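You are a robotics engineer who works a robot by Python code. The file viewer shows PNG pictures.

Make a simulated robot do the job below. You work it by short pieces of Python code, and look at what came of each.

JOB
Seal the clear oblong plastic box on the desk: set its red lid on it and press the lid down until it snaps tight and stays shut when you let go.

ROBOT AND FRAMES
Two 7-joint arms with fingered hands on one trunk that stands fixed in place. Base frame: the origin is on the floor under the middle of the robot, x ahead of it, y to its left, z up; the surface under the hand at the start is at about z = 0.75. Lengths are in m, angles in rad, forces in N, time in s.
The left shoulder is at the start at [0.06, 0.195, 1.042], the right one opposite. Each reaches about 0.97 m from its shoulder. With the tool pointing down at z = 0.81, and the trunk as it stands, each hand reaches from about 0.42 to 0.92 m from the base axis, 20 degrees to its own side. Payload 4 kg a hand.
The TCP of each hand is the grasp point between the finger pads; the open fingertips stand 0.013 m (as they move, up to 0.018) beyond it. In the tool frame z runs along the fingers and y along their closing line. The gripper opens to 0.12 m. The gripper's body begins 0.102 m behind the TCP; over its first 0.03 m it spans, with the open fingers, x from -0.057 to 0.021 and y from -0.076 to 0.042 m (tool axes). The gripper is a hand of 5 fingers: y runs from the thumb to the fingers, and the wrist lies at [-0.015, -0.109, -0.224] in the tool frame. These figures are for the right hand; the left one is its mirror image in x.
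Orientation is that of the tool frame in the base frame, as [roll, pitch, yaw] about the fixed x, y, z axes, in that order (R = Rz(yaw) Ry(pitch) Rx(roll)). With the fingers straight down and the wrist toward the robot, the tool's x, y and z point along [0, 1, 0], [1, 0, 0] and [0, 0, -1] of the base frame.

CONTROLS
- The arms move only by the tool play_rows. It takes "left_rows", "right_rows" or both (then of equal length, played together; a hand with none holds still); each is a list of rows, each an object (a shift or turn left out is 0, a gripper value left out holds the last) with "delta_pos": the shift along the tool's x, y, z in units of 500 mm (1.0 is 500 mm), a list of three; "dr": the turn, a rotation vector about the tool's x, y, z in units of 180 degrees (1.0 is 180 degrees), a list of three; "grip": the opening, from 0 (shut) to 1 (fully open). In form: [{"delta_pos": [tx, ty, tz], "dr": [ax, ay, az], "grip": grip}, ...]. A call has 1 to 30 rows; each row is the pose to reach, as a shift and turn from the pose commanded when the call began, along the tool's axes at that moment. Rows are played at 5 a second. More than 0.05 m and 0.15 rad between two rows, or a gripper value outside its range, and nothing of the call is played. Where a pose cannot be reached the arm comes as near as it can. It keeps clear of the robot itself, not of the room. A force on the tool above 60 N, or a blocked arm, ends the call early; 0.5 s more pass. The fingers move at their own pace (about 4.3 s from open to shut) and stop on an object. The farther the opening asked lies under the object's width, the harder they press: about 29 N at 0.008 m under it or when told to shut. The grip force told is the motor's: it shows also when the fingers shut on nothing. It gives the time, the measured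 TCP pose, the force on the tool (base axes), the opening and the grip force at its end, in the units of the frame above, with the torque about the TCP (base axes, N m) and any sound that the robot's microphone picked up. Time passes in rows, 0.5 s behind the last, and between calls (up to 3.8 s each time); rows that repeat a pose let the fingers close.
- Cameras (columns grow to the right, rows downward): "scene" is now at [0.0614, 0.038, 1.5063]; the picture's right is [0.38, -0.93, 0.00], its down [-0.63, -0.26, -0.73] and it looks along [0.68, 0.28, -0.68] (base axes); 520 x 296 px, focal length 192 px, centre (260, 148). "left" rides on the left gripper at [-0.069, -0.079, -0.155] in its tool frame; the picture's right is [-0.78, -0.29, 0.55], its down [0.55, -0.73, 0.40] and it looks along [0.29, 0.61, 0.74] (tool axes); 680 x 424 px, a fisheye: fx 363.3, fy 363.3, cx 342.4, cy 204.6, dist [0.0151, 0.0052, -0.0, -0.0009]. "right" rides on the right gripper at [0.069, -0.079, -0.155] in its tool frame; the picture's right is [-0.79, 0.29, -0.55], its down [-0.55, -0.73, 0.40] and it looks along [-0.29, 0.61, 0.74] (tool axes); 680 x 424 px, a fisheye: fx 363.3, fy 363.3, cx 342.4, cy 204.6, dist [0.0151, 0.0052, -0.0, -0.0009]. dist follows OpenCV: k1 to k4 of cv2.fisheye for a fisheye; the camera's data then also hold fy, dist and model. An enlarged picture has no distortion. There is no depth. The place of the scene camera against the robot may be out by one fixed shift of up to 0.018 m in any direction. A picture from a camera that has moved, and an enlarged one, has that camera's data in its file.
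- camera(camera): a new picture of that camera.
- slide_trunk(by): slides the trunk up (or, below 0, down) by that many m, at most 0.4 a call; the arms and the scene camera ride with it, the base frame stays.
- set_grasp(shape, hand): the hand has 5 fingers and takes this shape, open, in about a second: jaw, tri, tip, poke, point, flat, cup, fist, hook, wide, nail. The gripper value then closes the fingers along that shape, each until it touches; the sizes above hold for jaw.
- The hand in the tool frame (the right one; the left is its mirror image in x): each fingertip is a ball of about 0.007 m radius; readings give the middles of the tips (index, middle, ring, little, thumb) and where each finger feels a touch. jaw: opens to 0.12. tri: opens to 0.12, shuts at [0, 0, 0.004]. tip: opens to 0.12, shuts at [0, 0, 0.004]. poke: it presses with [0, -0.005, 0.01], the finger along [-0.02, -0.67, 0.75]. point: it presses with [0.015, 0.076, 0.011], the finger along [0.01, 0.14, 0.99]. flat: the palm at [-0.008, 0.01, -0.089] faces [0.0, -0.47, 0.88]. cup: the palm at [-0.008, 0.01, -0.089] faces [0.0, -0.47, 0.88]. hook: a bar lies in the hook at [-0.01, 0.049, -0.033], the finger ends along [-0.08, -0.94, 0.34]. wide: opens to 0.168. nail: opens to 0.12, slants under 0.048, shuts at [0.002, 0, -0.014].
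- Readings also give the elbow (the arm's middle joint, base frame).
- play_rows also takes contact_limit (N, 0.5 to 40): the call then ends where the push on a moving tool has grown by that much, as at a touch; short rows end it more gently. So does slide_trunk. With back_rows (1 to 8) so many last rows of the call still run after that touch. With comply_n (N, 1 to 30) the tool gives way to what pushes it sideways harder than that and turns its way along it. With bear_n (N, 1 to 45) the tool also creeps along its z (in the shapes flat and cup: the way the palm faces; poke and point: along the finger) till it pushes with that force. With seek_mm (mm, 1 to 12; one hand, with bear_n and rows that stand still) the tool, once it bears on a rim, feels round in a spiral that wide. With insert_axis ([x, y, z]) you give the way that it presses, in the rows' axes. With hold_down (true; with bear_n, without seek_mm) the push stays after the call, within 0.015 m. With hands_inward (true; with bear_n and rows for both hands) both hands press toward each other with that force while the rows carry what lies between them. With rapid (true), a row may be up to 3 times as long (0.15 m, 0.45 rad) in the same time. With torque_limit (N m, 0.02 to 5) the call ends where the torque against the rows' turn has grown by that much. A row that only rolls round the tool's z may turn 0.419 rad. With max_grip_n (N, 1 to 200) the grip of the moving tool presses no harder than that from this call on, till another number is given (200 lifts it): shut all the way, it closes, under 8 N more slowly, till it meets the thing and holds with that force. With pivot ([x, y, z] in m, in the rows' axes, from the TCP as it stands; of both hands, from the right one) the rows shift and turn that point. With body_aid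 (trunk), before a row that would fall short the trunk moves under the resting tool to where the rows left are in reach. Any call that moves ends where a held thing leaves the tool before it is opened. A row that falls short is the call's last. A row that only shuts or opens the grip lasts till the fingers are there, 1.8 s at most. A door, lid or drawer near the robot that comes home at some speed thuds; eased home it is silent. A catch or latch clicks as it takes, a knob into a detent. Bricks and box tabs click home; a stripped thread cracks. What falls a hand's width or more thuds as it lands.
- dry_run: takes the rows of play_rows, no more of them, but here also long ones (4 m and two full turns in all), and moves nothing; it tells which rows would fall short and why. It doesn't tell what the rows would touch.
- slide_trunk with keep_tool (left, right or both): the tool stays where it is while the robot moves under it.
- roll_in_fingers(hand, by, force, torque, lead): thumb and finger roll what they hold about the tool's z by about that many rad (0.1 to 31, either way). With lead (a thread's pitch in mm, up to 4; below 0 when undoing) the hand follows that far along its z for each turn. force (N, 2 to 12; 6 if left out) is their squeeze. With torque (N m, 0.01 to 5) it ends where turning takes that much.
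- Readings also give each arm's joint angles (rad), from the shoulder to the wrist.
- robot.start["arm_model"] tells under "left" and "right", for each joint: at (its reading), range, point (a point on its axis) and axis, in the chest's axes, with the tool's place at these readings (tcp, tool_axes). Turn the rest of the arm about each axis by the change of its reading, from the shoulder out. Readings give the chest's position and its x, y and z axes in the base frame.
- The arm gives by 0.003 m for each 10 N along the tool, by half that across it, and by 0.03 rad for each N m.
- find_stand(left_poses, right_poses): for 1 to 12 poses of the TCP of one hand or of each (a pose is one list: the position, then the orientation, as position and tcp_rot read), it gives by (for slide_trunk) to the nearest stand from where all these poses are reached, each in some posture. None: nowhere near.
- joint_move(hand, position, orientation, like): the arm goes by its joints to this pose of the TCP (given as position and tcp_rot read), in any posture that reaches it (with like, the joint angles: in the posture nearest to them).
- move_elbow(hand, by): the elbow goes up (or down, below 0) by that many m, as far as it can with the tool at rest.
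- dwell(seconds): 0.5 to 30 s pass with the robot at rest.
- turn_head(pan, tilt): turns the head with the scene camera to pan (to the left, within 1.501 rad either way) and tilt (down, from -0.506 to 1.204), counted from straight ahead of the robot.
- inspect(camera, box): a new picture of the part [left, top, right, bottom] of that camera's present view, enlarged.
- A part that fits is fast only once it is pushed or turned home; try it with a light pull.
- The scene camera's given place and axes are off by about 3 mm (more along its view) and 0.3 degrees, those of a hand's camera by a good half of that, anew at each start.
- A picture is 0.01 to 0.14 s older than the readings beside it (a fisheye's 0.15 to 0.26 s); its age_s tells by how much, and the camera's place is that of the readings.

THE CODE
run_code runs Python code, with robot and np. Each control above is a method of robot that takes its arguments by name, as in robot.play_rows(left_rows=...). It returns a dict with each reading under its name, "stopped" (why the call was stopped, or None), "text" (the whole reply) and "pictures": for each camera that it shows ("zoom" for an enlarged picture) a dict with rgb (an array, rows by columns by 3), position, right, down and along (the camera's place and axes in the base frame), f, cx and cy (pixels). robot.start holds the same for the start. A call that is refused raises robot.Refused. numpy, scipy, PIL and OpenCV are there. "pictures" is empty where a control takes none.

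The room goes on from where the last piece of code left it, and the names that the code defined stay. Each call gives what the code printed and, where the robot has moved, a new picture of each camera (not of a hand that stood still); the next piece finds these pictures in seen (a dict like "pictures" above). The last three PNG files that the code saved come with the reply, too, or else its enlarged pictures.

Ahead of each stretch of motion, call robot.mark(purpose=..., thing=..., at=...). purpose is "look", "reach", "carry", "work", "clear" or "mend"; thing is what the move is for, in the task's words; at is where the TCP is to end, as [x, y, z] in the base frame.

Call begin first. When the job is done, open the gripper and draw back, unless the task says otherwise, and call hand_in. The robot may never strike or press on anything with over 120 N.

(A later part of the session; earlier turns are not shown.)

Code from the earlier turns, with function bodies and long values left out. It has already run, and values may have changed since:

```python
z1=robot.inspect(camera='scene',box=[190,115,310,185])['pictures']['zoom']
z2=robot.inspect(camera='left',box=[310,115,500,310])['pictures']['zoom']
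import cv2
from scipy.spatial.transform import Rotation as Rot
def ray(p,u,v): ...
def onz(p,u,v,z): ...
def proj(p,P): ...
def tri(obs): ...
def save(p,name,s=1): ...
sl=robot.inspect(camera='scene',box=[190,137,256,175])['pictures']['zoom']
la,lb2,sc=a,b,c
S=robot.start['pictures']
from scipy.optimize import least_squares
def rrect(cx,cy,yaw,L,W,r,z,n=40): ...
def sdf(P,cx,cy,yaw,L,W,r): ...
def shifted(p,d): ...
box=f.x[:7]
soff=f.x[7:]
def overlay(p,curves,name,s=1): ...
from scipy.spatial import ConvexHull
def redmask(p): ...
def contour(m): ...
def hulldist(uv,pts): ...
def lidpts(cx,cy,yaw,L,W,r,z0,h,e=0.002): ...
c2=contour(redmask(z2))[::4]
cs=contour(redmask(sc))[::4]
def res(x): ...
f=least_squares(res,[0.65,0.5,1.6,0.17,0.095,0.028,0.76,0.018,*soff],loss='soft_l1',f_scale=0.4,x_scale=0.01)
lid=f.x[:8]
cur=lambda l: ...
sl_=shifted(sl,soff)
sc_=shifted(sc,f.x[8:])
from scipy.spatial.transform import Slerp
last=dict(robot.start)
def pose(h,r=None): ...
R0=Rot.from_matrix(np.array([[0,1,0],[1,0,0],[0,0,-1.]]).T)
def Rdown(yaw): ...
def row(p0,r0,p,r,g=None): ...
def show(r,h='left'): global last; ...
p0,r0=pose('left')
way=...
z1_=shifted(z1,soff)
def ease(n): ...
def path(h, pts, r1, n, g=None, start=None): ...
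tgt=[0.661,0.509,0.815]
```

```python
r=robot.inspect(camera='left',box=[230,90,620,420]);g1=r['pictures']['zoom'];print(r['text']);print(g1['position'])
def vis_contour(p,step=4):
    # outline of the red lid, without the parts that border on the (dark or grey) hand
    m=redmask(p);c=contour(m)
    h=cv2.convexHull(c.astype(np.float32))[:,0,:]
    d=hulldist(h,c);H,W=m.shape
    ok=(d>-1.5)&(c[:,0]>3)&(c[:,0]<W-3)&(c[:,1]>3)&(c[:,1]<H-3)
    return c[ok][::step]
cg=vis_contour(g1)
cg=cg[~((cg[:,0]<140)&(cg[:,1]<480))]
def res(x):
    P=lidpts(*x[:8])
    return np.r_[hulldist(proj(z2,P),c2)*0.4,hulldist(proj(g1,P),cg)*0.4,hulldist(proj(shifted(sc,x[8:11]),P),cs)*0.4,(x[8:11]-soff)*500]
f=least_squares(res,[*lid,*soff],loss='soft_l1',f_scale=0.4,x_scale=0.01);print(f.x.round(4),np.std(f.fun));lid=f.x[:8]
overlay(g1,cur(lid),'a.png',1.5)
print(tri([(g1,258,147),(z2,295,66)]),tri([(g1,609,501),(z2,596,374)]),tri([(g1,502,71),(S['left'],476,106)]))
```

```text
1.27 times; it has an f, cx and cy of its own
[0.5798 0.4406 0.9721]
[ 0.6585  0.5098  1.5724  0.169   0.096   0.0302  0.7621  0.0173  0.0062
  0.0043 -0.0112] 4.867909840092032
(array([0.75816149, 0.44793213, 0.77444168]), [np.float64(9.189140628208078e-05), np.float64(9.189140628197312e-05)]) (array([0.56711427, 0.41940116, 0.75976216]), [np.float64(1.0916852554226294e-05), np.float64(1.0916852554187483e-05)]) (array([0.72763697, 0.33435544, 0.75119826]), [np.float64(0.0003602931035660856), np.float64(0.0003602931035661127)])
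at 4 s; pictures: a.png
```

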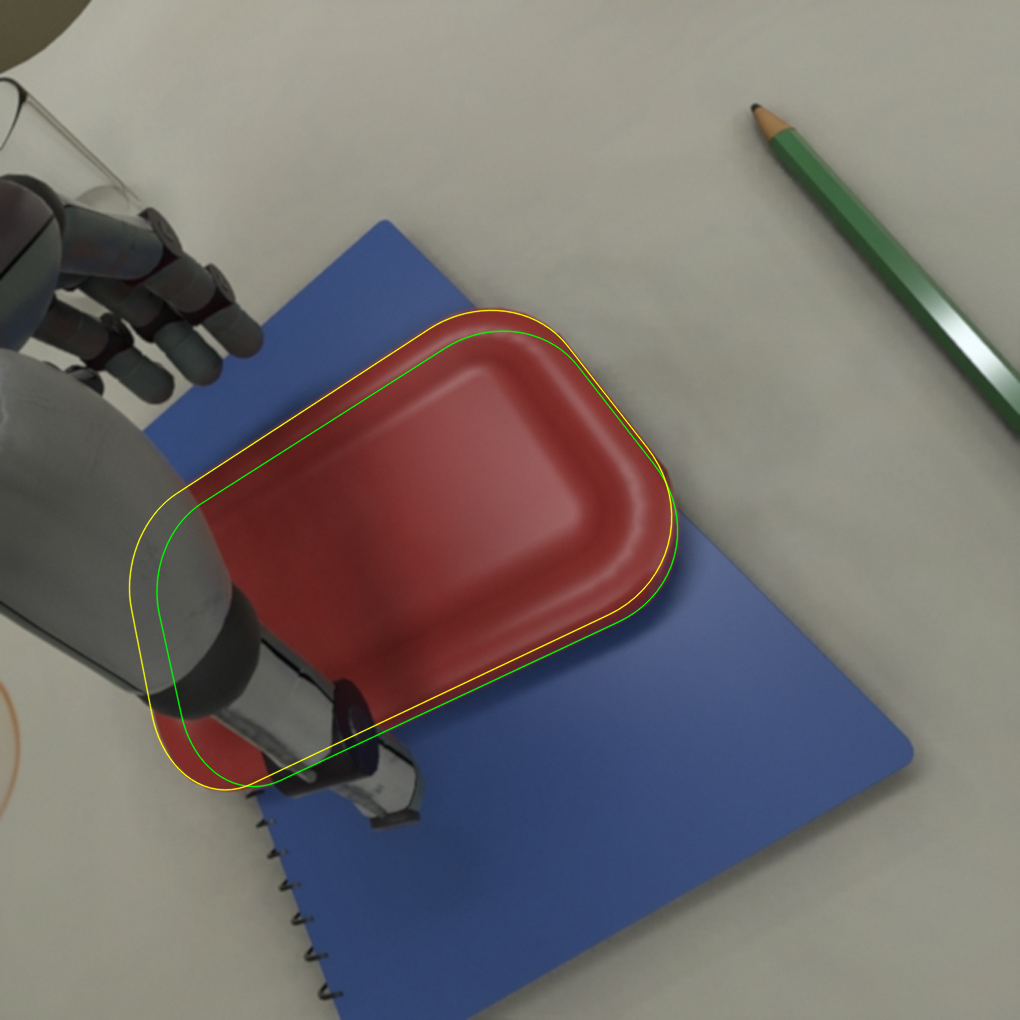

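```python
robot.mark(purpose='reach',thing='red lid',at=[0.660,0.509,0.7755])
r=robot.play_rows(left_rows=path('left',[[0.660,0.509,0.7755]],Rdown(0),7,start=(np.array(tgt),Rdown(0))),contact_limit=4)
show(r)
if r['stopped'] is None:
    show(robot.play_rows(left_rows=[{'grip':0.7}]*4,max_grip_n=20))
```

```text
stopped: None
time_s: 6.2
left_position: [0.6583, 0.51, 0.7772]
left_tcp_rot: [-3.14, 0.002, 1.571]
left_contact_force: [0.8, 0.1, -0.2]
left_moment: [0.0, 0.02, -0.02]
left_finger_gap: 0.1089
left_gripper_force: 0.0
left_shape: jaw
left_fingertips: [[-0.0058, 0.0625, 0.0048], [0.0106, 0.0632, 0.0053], [0.0279, 0.0636, 0.0002], [0.0429, 0.0666, -0.016], [0.0001, -0.0647, 0.0026]]
left_joint angles: [0.466, 0.737, -0.01, 1.384, 0.126, 0.304, -0.696]
left_elbow: [0.2972, 0.3897, 1.2222]
left joints allow a turn about the tool's z of: [1.222, -2.269]
trunk travel left (down, up): [-0.464, 0.126]
chest position: [0.0027, 0.0017, 1.0427]
stopped: None
time_s: 7.5
left_position: [0.6582, 0.51, 0.777]
left_tcp_rot: [-3.14, 0.002, 1.571]
left_contact_force: [0.4, 0.4, 0.5]
left_mean force: [0.05, 0.06, 0.18]
left_moment: [0.02, 0.0, 0.0]
left_finger_gap: 0.0942
left_gripper_force: 19.4
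left_shape: jaw
left_fingertips: [[-0.0057, 0.0537, 0.0048], [0.0114, 0.0554, 0.0055], [0.0281, 0.0552, 0.0003], [0.0422, 0.0524, -0.0146], [-0.0014, -0.0532, 0.0029]]
left_touch: [[-0.0064, 0.0493, 0.0048], [0.0114, 0.0503, 0.0049], [0.0279, 0.0485, -0.0003], -, [-0.0006, -0.0481, 0.0022]]
left_joint angles: [0.466, 0.737, -0.01, 1.384, 0.126, 0.302, -0.696]
left_elbow: [0.2953, 0.3874, 1.2227]
left joints allow a turn about the tool's z of: [1.222, -2.269]
trunk travel left (down, up): [-0.464, 0.126]
chest position: [0.0027, 0.0017, 1.0427]
at 8 s; pictures: scene, left
```

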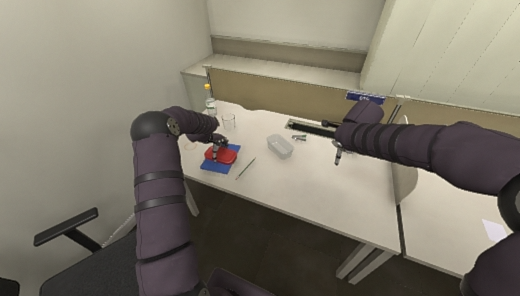

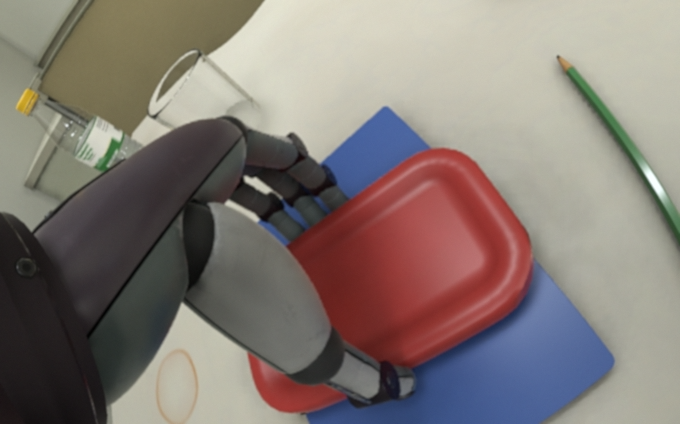

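```python
g2=robot.inspect(camera='left',box=[230,110,560,424])['pictures']['zoom'];pg=pose('left')
cmd=(np.array([0.660,0.509,0.7755]),Rdown(0))
yawb=box[2]-np.pi/2
tgt=np.array([box[0],box[1],0.862])
robot.mark(purpose='carry',thing='red lid',at=[box[0],box[1],0.815])
rows=path('left',[[0.660,0.509,0.85],[0.660,0.509,0.90],[0.80,0.27,0.91],tgt],Rdown(yawb),22,start=cmd)
print(np.array([cmd[0]+cmd[1].apply(np.array(w['delta_pos'])*.5) for w in rows]).round(3))
show(robot.play_rows(left_rows=rows));cmd=(tgt,Rdown(yawb))
```

```text
[[0.66  0.509 0.777]
 [0.66  0.509 0.782]
 [0.66  0.509 0.79 ]
 [0.66  0.508 0.8  ]
 [0.661 0.507 0.812]
 [0.663 0.504 0.825]
 [0.666 0.498 0.838]
 [0.672 0.489 0.85 ]
 [0.68  0.475 0.862]
 [0.691 0.456 0.872]
 [0.705 0.432 0.88 ]
 [0.721 0.405 0.886]
 [0.739 0.375 0.889]
 [0.757 0.345 0.89 ]
 [0.774 0.317 0.889]
 [0.789 0.292 0.886]
 [0.801 0.271 0.881]
 [0.811 0.256 0.876]
 [0.817 0.245 0.871]
 [0.821 0.239 0.866]
 [0.823 0.236 0.863]
 [0.824 0.236 0.862]]
stopped: stopped in row 13 (left hand): the held thing left the tool; the commanded pose is now the measured one
time_s: 10.6
left_position: [0.7238, 0.3956, 0.8888]
left_tcp_rot: [3.139, -0.002, 1.238]
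left_contact_force: [0.3, 0.3, 1.0]
left_moment: [0.04, -0.03, 0.0]
left_finger_gap: 0.0831
left_gripper_force: 0.2
left_shape: jaw
left_fingertips: [[-0.0059, 0.049, 0.0044], [0.0111, 0.0494, 0.0052], [0.0277, 0.05, -0.0001], [0.0422, 0.0524, -0.0146], [-0.0003, -0.0503, 0.0043]]
left_joint angles: [0.3, 0.689, 0.086, 1.25, 0.002, 0.592, -0.698]
left_elbow: [0.3014, 0.3474, 1.2509]
left joints allow a turn about the tool's z of: [0.873, -2.269]
trunk travel left (down, up): [-0.464, 0.126]
chest position: [0.0028, 0.0015, 1.0427]
stopped in row 13 (left hand): the held thing left the tool; the commanded pose is now the measured one
at 11 s; pictures: scene, left, 020_zoom.png
```

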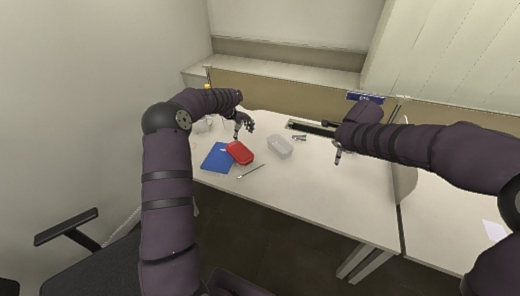

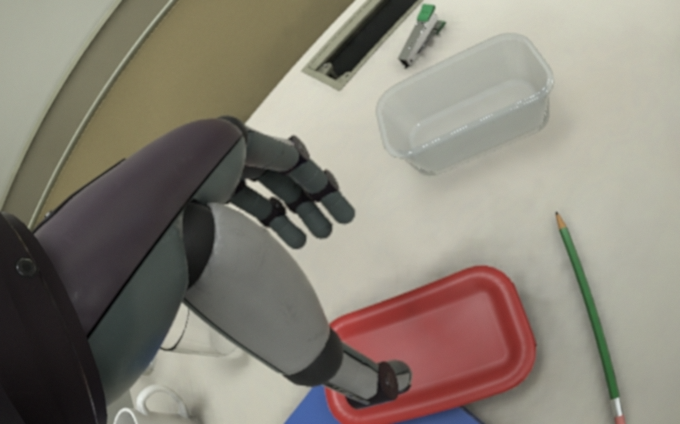

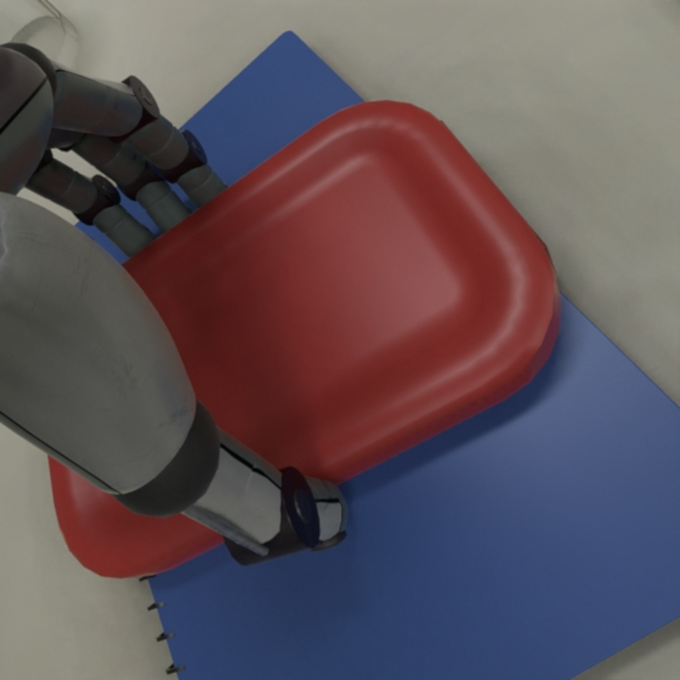

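```python
cmd=pose('left')
m1=robot.inspect(camera='left',box=[300,230,560,424])['pictures']['zoom']
m2=robot.inspect(camera='scene',box=[190,125,300,190])['pictures']['zoom']
m3=robot.inspect(camera='scene',box=[214,137,268,168])['pictures']['zoom']
mb=robot.inspect(camera='left',box=[365,15,565,190])['pictures']['zoom']
mf=robot.camera(camera='left')['pictures']['left']
save(m1,'a.png',1.5);save(m2,'b.png',2);save(m3,'c.png',2)
print(m1['position'])
print('pencil before',onz(z1_,285,179,0.754),onz(z1_,202,271,0.754))
```

```text
[0.6246 0.3554 1.0436]
pencil before [0.72414818 0.33480844 0.754     ] [0.55379539 0.36471694 0.754     ]
at 11 s; pictures: a.png, b.png, c.png
```

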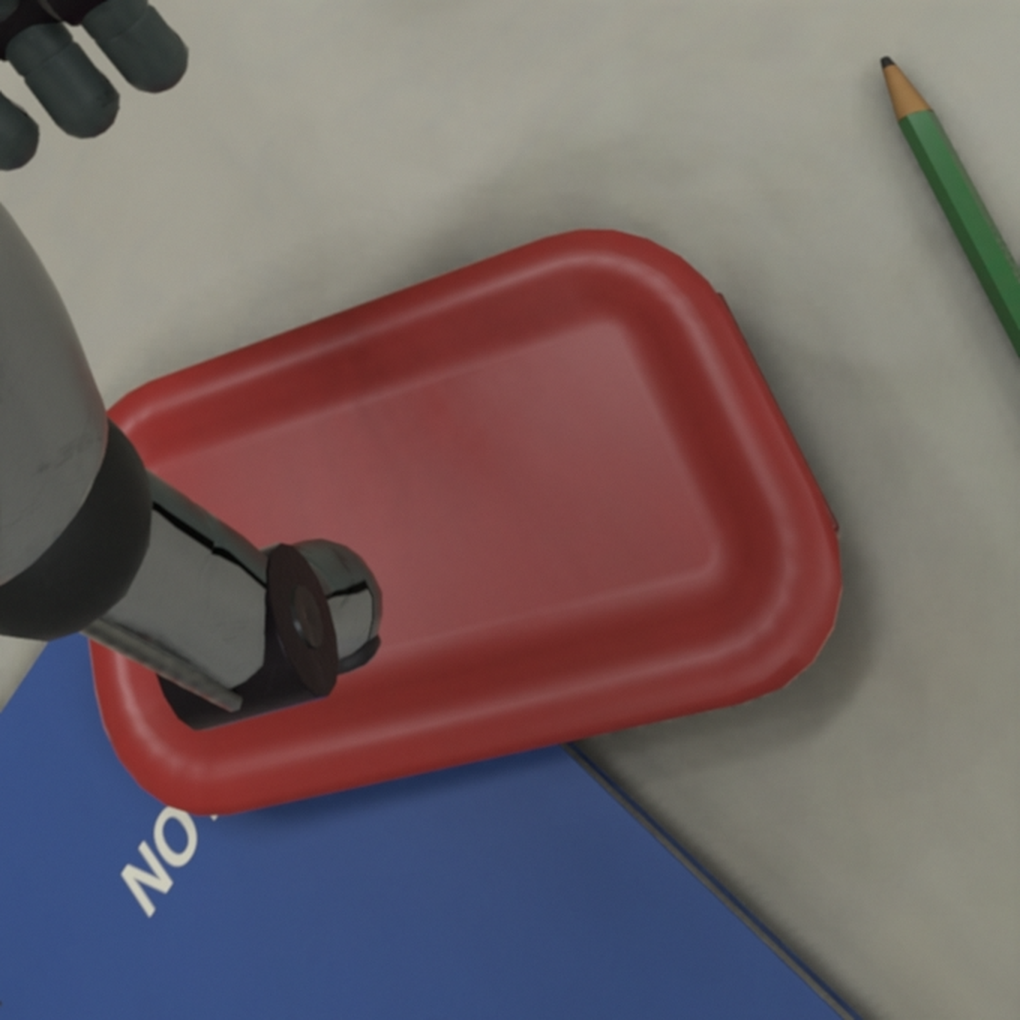

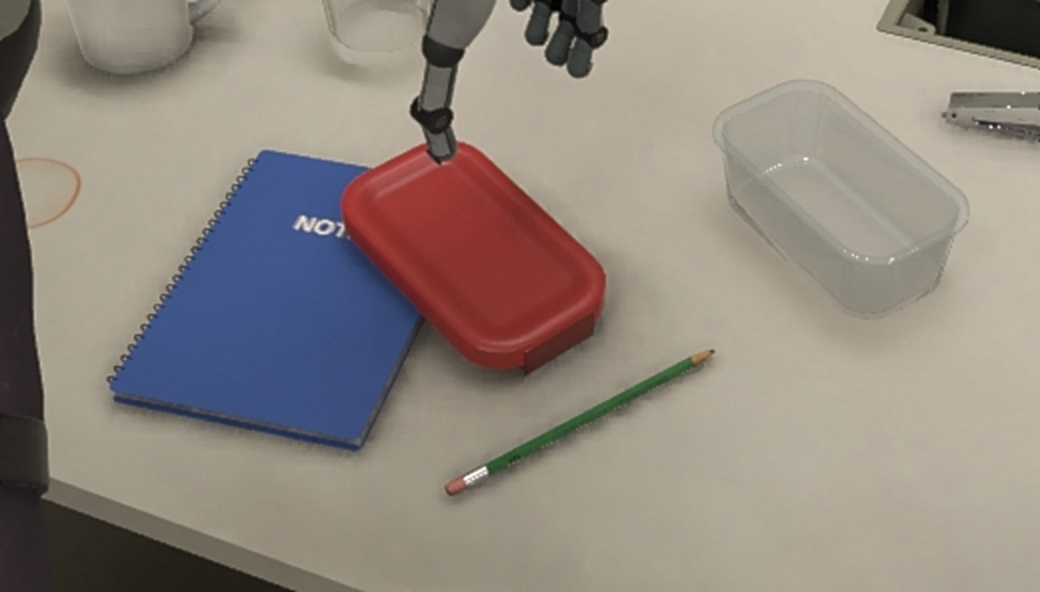

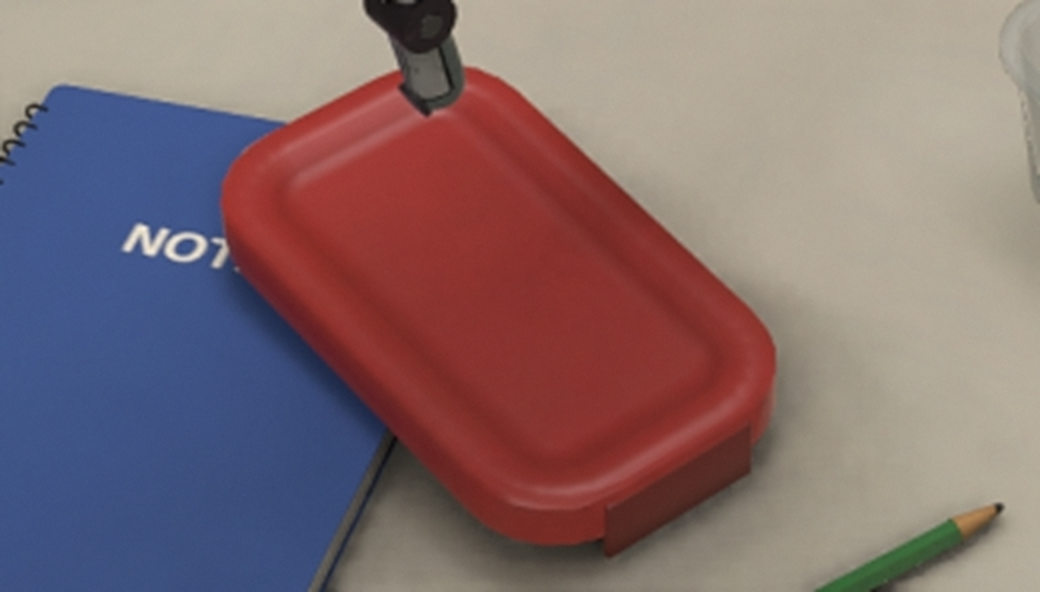

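```python
soff=np.array([0.0052,0.003,-0.010])
m2_=shifted(m2,soff);z1_=shifted(z1,soff)
A0,B0=onz(z1_,285,179,0.754),onz(z1_,202,271,0.754)
A1,B1=onz(m2_,714/2,351/2,0.754),onz(m2_,448/2,490/2,0.754)
ang=lambda a,b:np.degrees(np.arctan2(*(a-b)[1::-1]))
print('pencil',A0,B0,ang(A0,B0),'->',A1,B1,ang(A1,B1),'centre shift',np.linalg.norm((A1+B1-A0-B0)/2))
print('notebook',onz(m2_,360/2,440/2,0.76),onz(shifted(sl,soff),589/2,567/2,0.76))
LD=[0.169,0.096,0.030,0.0173]
def lid6(x,D=None,curves=False):
    D=D or LD
    Rr=Rot.from_euler('xyz',[x[3],x[4],x[5]])
    if curves:
        return [Rr.apply(rrect(0,0,0,*D[:3],z))+x[:3] for z in (0,D[3]-0.002)]
    return Rr.apply(lidpts(0,0,0,*D[:3],0,D[3]))+x[:3]
cm1=vis_contour(m1);cm1=cm1[~((cm1[:,0]<80)&(cm1[:,1]<435))]
cm3=vis_contour(m3,2);cm3=cm3[~((cm3[:,0]>295)&(cm3[:,1]>218))]
def res(x):
    P=lid6(x);return np.r_[hulldist(proj(m1,P),cm1)*0.35,hulldist(proj(shifted(m3,x[6:]),P),cm3)*0.5,(x[6:]-soff)*1000]
f=least_squares(res,[0.71,0.42,0.76,0,0,0.95,*soff],loss='soft_l1',f_scale=0.3,x_scale=0.01);print(f.x.round(4),np.std(f.fun));l2=f.x[:6]
overlay(m1,lid6(l2,curves=True),'a.png',1.5);overlay(shifted(m3,f.x[6:]),lid6(l2,curves=True),'b.png',2)
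overlay(mb,[rrect(*box)],'c.png',1.5)
```

```text
pencil [0.72617492 0.33543871 0.754     ] [0.55597485 0.36532039 0.754     ] -9.957819194596771 -> [0.70547037 0.26771687 0.754     ] [0.5593079  0.36244624 0.754     ] -32.94768148812045 centre shift 0.036350937385791746
notebook [0.56736891 0.41925639 0.76      ] [0.56670232 0.4191154  0.76      ]
[ 0.7095  0.4221  0.7672 -0.0185 -0.0712  1.0962  0.0052  0.0023 -0.0096] 0.2500959563210695
at 11 s; pictures: a.png, b.png, c.png
```

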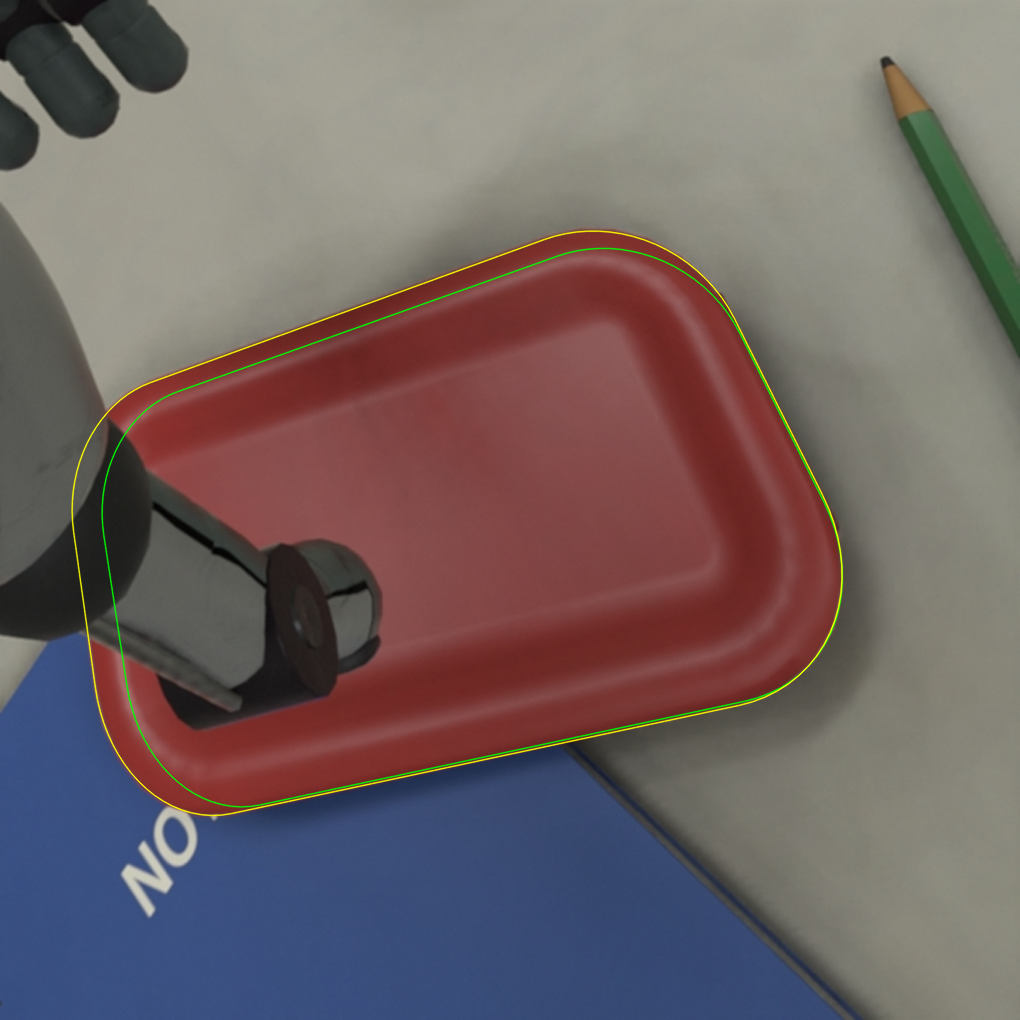

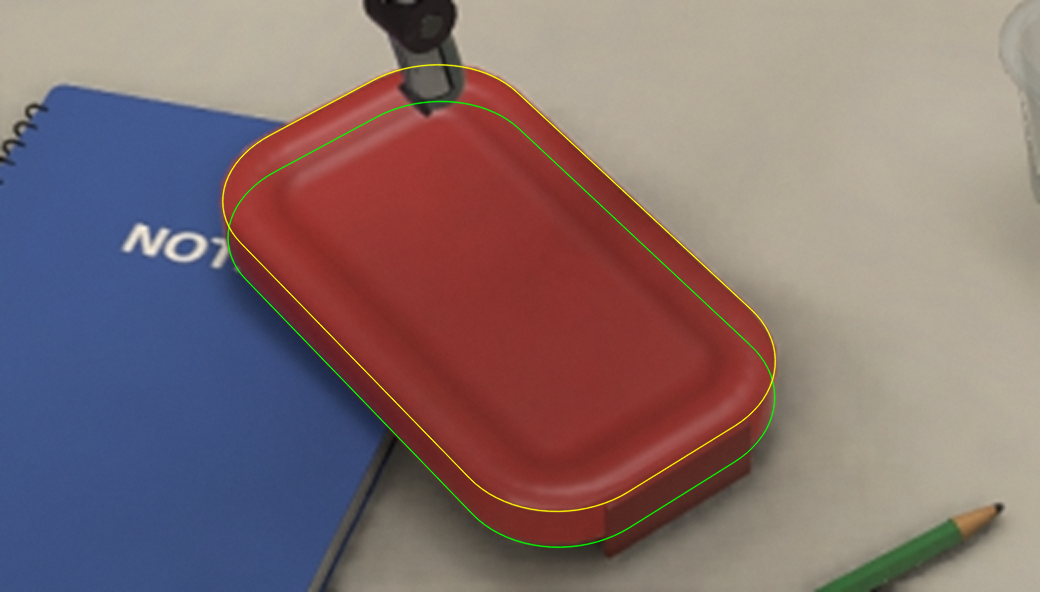

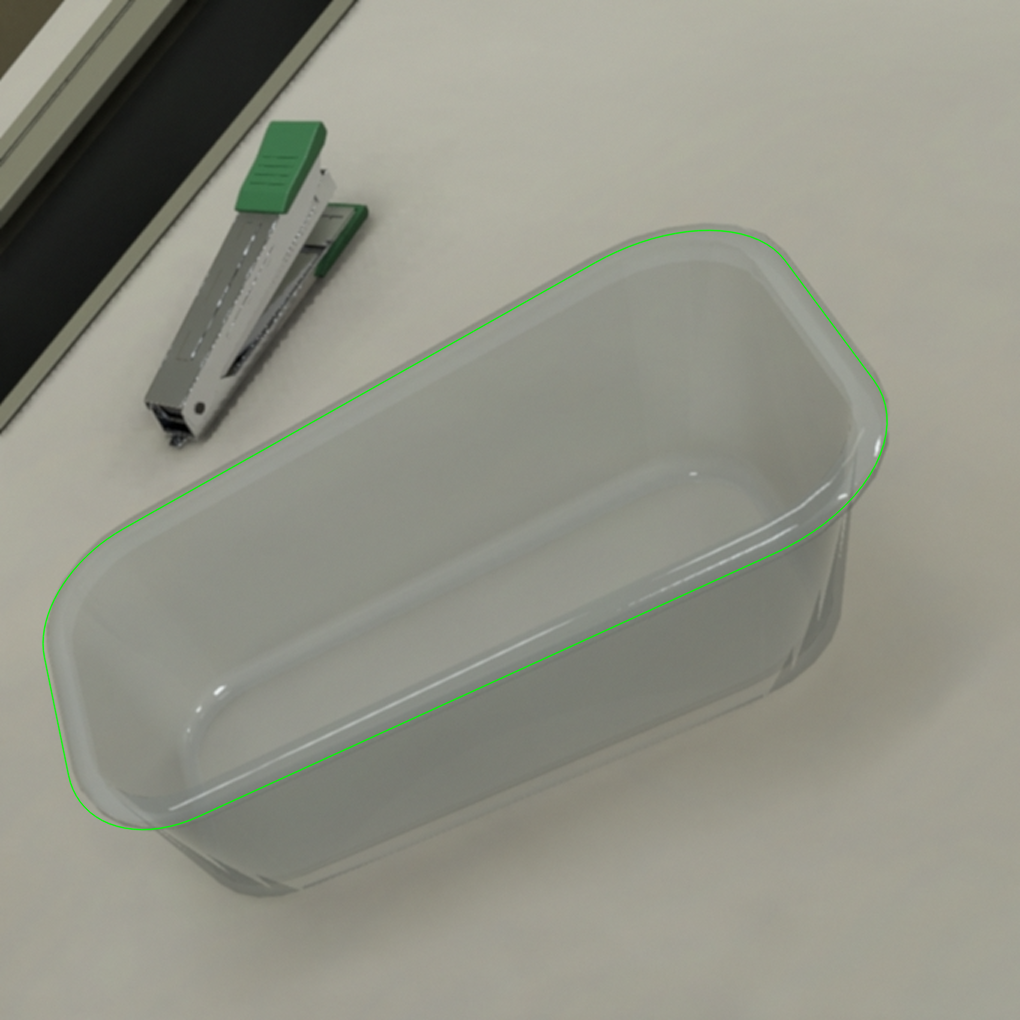

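```python
LD=[0.1707,0.097,0.0305,0.0175]
f=least_squares(res,[*l2,*soff],loss='soft_l1',f_scale=0.3,x_scale=0.01);print(f.x.round(4),np.std(f.fun));l2=f.x[:6]
CAMP=np.array([-0.069,-0.079,-0.155])
def camtool(p,ps):
    return ps[1].inv().apply(np.array(p['position'])-ps[0]),ps[1].inv().apply(np.array([p['right'],p['down'],p['along']]))
print(camtool(z2,pose('left',robot.start)));print(camtool(g2,pg));print(camtool(m1,cmd))
cg2=vis_contour(g2);cg2=cg2[~((cg2[:,0]<130)&(cg2[:,1]<465))]
f=least_squares(lambda x:hulldist(proj(g2,lid6(x)),cg2)*0.3,[0.66,0.51,0.76,0,0,1.57],loss='soft_l1',f_scale=0.3,x_scale=0.01);print('first grip',f.x.round(4),np.std(f.fun),g2['position'])
overlay(g2,lid6(f.x,curves=True),'a.png',1.5)
```

```text
[ 7.1030e-01  4.2270e-01  7.6450e-01 -1.4100e-02 -6.9800e-02  1.0958e+00
  8.0000e-04 -1.0000e-04 -6.2000e-03] 0.3822398233690413
(array([-0.06879535, -0.07936177, -0.15553652]), array([[-0.78394766, -0.29268823,  0.54753583],
       [ 0.55104139, -0.73425744,  0.39646863],
       [ 0.28595192,  0.61253244,  0.73695496]]))
(array([-0.07069247, -0.07975992, -0.15413209]), array([[-0.7849493 , -0.29148955,  0.54683593],
       [ 0.55024605, -0.73355378,  0.39886911],
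       [ 0.28495004,  0.61393097,  0.73615473]]))
(array([-0.07009196, -0.08022234, -0.155149  ]), array([[-0.78539829, -0.29151178,  0.54607635],
       [ 0.54894799, -0.73573678,  0.39669252],
       [ 0.28603432,  0.61131032,  0.73786093]]))
first grip [ 0.6619  0.5088  0.7545 -0.065   0.0236  1.553 ] 7.785073842800859 [0.5787 0.4396 0.9314]
at 11 s; pictures: a.png
```

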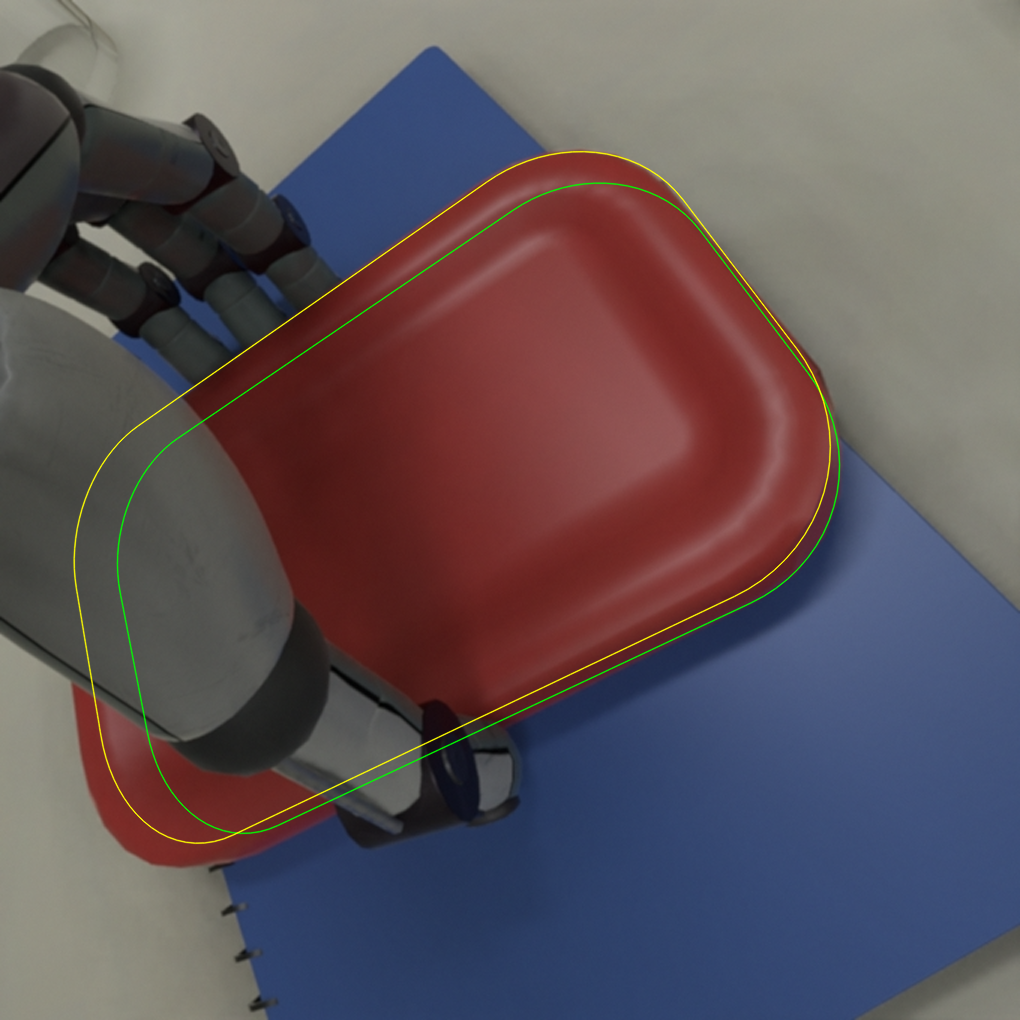

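```python
from scipy.ndimage import map_coordinates,gaussian_filter,gaussian_filter1d
from matplotlib.path import Path as MPath
```

```text
Traceback (most recent call last):
  File "code14", line 3, in <module>
    from matplotlib.path import Path as MPath
ModuleNotFoundError: No module named 'matplotlib'
at 11 s; pictures: none, as the robot has not moved
```

```python
from scipy.ndimage import map_coordinates,gaussian_filter,gaussian_filter1d
def hull_samples(uv,step):
    h=uv[ConvexHull(uv).vertices];h=np.vstack([h,h[:1]]);s=np.r_[0,np.cumsum(np.linalg.norm(np.diff(h,axis=0),axis=1))]
    t=np.arange(0,s[-1],step);F=lambda t:np.c_[np.interp(t%s[-1],s,h[:,0]),np.interp(t%s[-1],s,h[:,1])]
    P=F(t);T=F(t+2)-F(t-2);T/=np.linalg.norm(T,axis=1)[:,None];N=np.c_[T[:,1],-T[:,0]]
    if np.mean(np.sum(N*(P-P.mean(0)),1))<0:N=-N
    return P,N
def inpoly(P,polys):
    return np.array([any(cv2.pointPolygonTest(np.array(q,np.float32),(float(a),float(b)),False)>=0 for q in polys) for a,b in P])
def red_edges(p,P3,excl=(),w=12,step=5):
    im=np.asarray(p['rgb']).astype(float);ch=gaussian_filter(im[...,0]-0.5*(im[...,1]+im[...,2]),0.7)
    P,N=hull_samples(proj(p,P3),step);H,W=ch.shape;out=[];t=np.arange(-w,w+.01,0.25)
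    ex=inpoly(P,excl) if len(excl) else np.zeros(len(P),bool)
    for a,n,e in zip(P,N,ex):
        if e or not(w<a[0]<W-w and w<a[1]<H-w):continue
        q=a+t[:,None]*n;v=map_coordinates(ch,[q[:,1]-.5,q[:,0]-.5],order=1);d=-gaussian_filter1d(v,4,order=1)
        i=np.argmax(d)
        if 4<i<len(t)-5 and v[:i].max()>15:out.append(q[i])
    return np.array(out)
l1=np.array([0.6595,0.510,0.760,0,0,1.572])
E={'z2':red_edges(z2,lid6(l1),[[(60,200),(150,200),(150,320),(60,340)],[(400,120),(520,230),(500,280),(380,170)]]),
 'g1':red_edges(g1,lid6(l1),[[(0,300),(140,310),(140,490),(0,490)],[(165,440),(280,440),(280,560),(165,560)],[(370,200),(480,310),(440,340),(350,230)]]),
 'g2':red_edges(g2,lid6(l1),[[(0,240),(135,250),(135,470),(0,470)],[(210,440),(350,440),(350,590),(210,590)],[(445,100),(580,250),(545,280),(420,130)]]),
 'sc':red_edges(shifted(sc,soff),lid6(l1),[[(375,215),(425,135),(460,150),(460,200),(385,270)]],w=6,step=3),
 'm1':red_edges(m1,lid6(l2),[[(0,250),(80,265),(80,435),(0,435)],[(480,180),(580,350),(540,370),(460,200)]]),
 'm3':red_edges(shifted(m3,soff),lid6(l2),[[(190,0),(240,0),(240,60),(190,60)],[(296,240),(380,205),(390,240),(300,290)]],w=6,step=3)}
def res(x):
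    D=list(x[0:4]);a=np.r_[x[4:7],0,0,x[7]];b=x[8:14];o=x[14:17];a2=a+np.r_[x[17:19],0,0,0,x[19]]
    return np.r_[hulldist(proj(z2,lid6(a,D)),E['z2'])*.4,hulldist(proj(g1,lid6(a,D)),E['g1'])*.4,hulldist(proj(g2,lid6(a2,D)),E['g2'])*.3,hulldist(proj(shifted(sc,o),lid6(a,D)),E['sc'])*.45,
      hulldist(proj(m1,lid6(b,D)),E['m1'])*.35,hulldist(proj(shifted(m3,o),lid6(b,D)),E['m3'])*.5,(o-soff)*200]
f=least_squares(res,[*LD,*l1[:3],l1[5],*l2,*soff,0,0,0],loss='soft_l1',f_scale=0.3,x_scale=0.01)
np.set_printoptions(suppress=True,precision=4,linewidth=150)
print('dims',f.x[:4],'\nfirst',f.x[4:8],f.x[17:],'\nnow',f.x[8:14],'\nsoff',f.x[14:17],np.std(f.fun));J=f.x
overlay(g2,lid6(np.r_[J[4:6]+J[17:19],J[6],0,0,J[7]+J[19]],list(J[:4]),curves=True),'a.png',1.5)
```

```text
dims [0.169  0.0974 0.0301 0.0167] 
first [0.6591 0.51   0.7613 1.5722] [-0.0005 -0.0015  0.0126] 
now [ 0.7099  0.4224  0.7663  0.0083 -0.0785  1.0988] 
soff [ 0.0049  0.0023 -0.01  ] 0.24787472311332626
at 11 s; pictures: a.png
```

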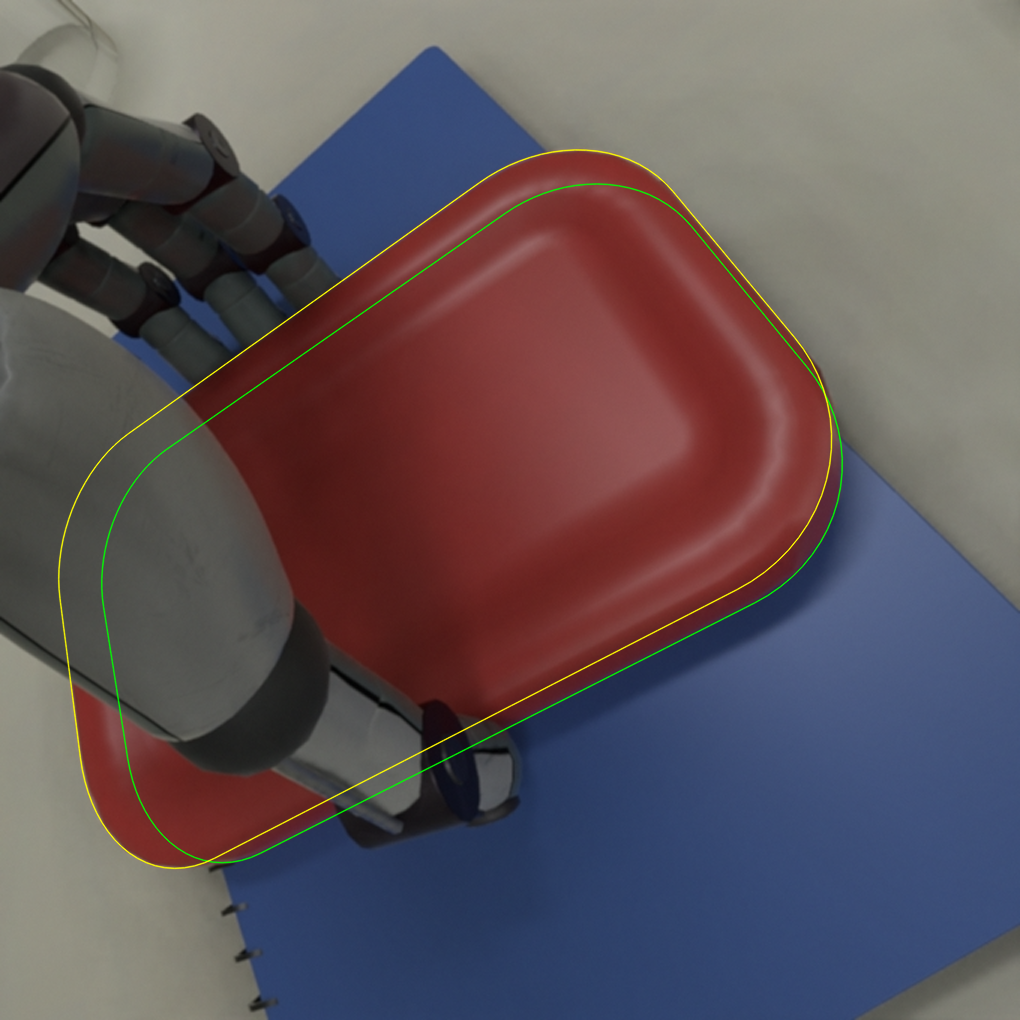

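```python
LD=list(J[:4]);l2=J[8:14].copy();soff=J[14:17].copy()
RL=Rot.from_euler('xyz',[0,-0.075,1.098]);RLT=Rot.from_euler('x',np.pi)
Rg=RL*RLT;Pg=l2[:3]+RL.apply([-0.002,0,0.010])
pre=Pg+RL.apply([0,0,0.022])
robot.mark(purpose='mend',thing='red lid',at=Pg.tolist())
def true_pose(r=None):
    p=robot.camera(camera='left')['pictures']['left']
    Rc=Rot.from_matrix(np.array([p['right'],p['down'],p['along']]).T)*RCT.inv()
    return np.array(p['position'])-Rc.apply(CAMP),Rc
CAMP=np.array([-0.0695,-0.0798,-0.155])
RCT=Rot.from_matrix(np.array([[-0.7848,-0.2919,0.5468],[0.5501,-0.7345,0.3973],[0.2856,0.6126,0.7370]]).T)
cmd=true_pose();print(cmd[0],cmd[1].as_euler('xyz'),Pg,Rg.as_euler('xyz'))
r=robot.play_rows(left_rows=path('left',[Pg+RL.apply([0,0,0.09]),Pg+RL.apply([0,0,0.06]),pre],Rg,11,g=0.97,start=cmd));show(r);cmd=(pre,Rg)
tp=true_pose();print(tp[0],pre,(tp[1]*Rg.inv()).as_rotvec())
g3=robot.inspect(camera='left',box=[230,110,560,424])['pictures']['zoom']
overlay(g3,lid6(l2,curves=True),'a.png',1.5)
```

```text
[0.723  0.3953 0.8888] [ 3.1402 -0.0015  1.2393] [0.7086 0.42   0.7761] [ 3.1416 -0.075   1.098 ]
stopped: None
time_s: 13.2
left_position: [0.7061, 0.4193, 0.7992]
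left_tcp_rot: [-3.141, -0.072, 1.096]
left_contact_force: [0.2, 0.2, -0.2]
left_moment: [0.0, 0.0, 0.02]
left_finger_gap: 0.1164
left_gripper_force: 0.1
left_shape: jaw
left_fingertips: [[-0.0059, 0.0646, 0.0048], [0.0113, 0.0653, 0.0054], [0.028, 0.0652, 0.0], [0.0432, 0.0664, -0.0156], [0.0003, -0.0655, 0.0022]]
left_joint angles: [0.457, 0.789, 0.194, 1.29, 0.007, 0.485, -0.974]
left_elbow: [0.3106, 0.3792, 1.2124]
left joints allow a turn about the tool's z of: [0.873, -2.618]
trunk travel left (down, up): [-0.464, 0.126]
chest position: [0.0028, 0.0016, 1.0427]
[0.7083 0.4205 0.7988] [0.7079 0.4185 0.7981] [-0.0046  0.0009 -0.0013]
at 13 s; pictures: scene, left, a.png
```

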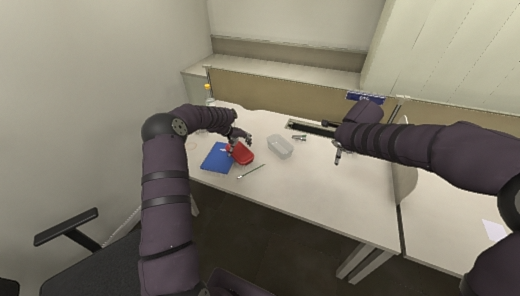

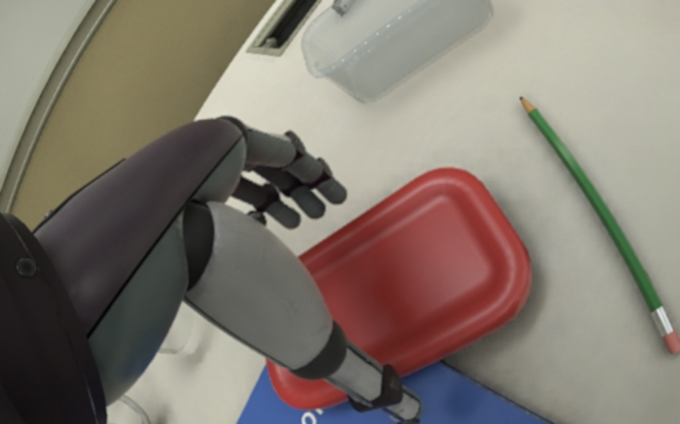

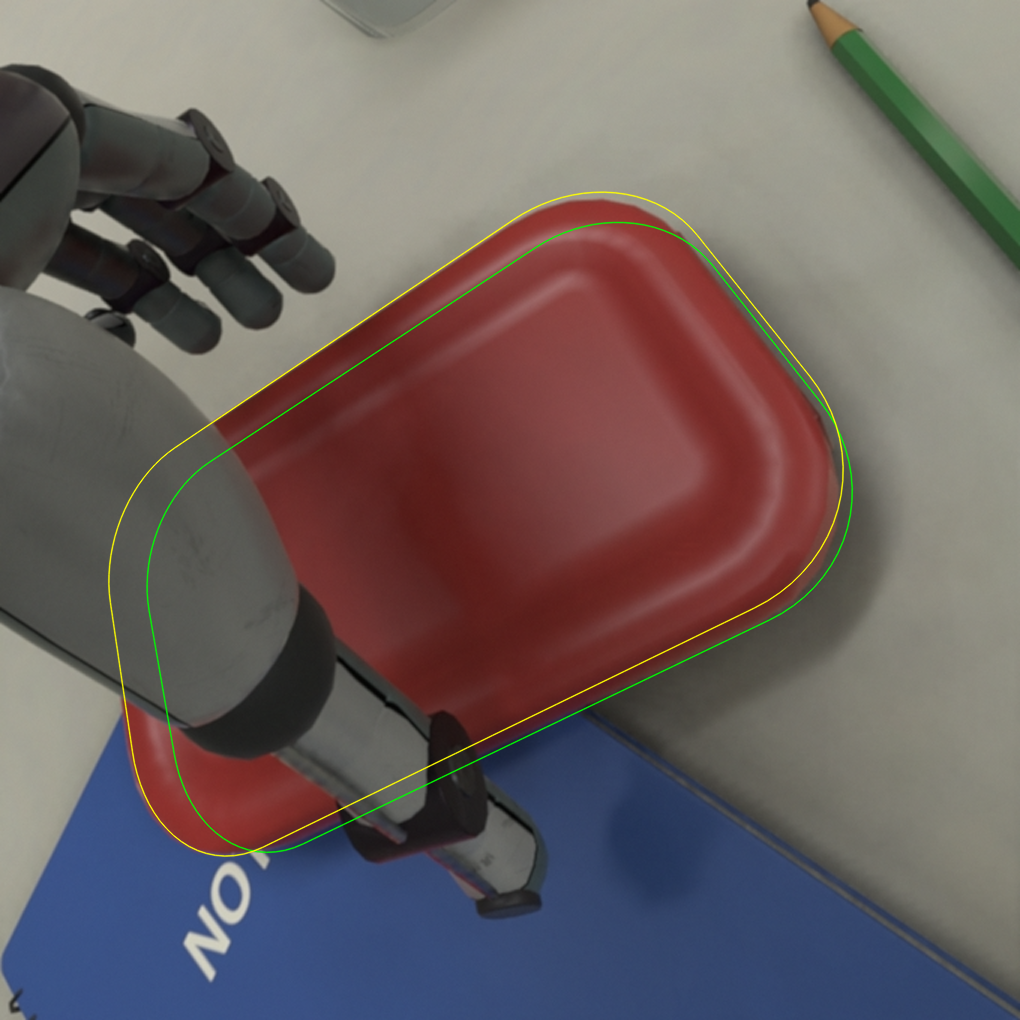

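```python
r=robot.camera(camera='left');print(r['text']);print(r.keys())
CAMP=np.array([-0.069,-0.079,-0.155])
def intool(p):
    q=dict(p);M=RCT.as_matrix();q['position']=CAMP;q['right'],q['down'],q['along']=M.T;return q
def Tl(x): # lid pose in the tool frame: shift, then small turns about the tool axes
    return np.array(x[:3]),Rot.from_rotvec(x[3:6])*RLT
def lidT(x,curves=False,D=None):
    p,Rr=Tl(x);return lid6(np.r_[p,Rr.as_euler('xyz')],D=D,curves=curves)
def fit_tool(p,x0,excl,prior=None):
    q=intool(p);x=np.array(x0,float)
    for w in (16,8):
        e=red_edges(q,lidT(x),excl,w=w)
        f=least_squares(lambda y:np.r_[hulldist(proj(q,lidT(y)),e)*.3,(y[3:5]-np.array(x0[3:5]))*(prior or 0)],x,loss='soft_l1',f_scale=0.3,x_scale=0.01);x=f.x
    return x,np.std(f.fun)
ex3=[[(0,270),(150,275),(150,485),(0,485)],[(215,470),(335,470),(335,590),(215,590)],[(450,130),(580,275),(545,300),(425,165)]]
ex2=[[(0,240),(135,250),(135,470),(0,470)],[(210,440),(350,440),(350,590),(210,590)],[(445,100),(580,250),(545,280),(420,130)]]
for pr_ in (0,1000):
    x3,s=fit_tool(g3,[0.002,0,0.032,0,0,0],ex3,pr_);print(x3,s)
    print(' first grip',fit_tool(g2,[0,0,0.015,0,0,0],ex2,pr_))
overlay(intool(g3),lidT(x3,True),'a.png',1.5)
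```

```text
taken
dict_keys(['stopped', 'text', 'taken', 'pictures'])
[0.0031 0.002  0.0342 0.0162 0.006  0.0049] 0.10393563837086812
 first grip (array([ 0.0005,  0.001 ,  0.0156,  0.0012,  0.0046, -0.0163]), np.float64(0.09533162333743204))
[0.0033 0.0021 0.0346 0.0002 0.0003 0.0063] 0.21499200392021406
 first grip (array([ 0.0006,  0.001 ,  0.0156,  0.0001,  0.0001, -0.0148]), np.float64(0.11615668318869941))
at 13 s; pictures: a.png
```

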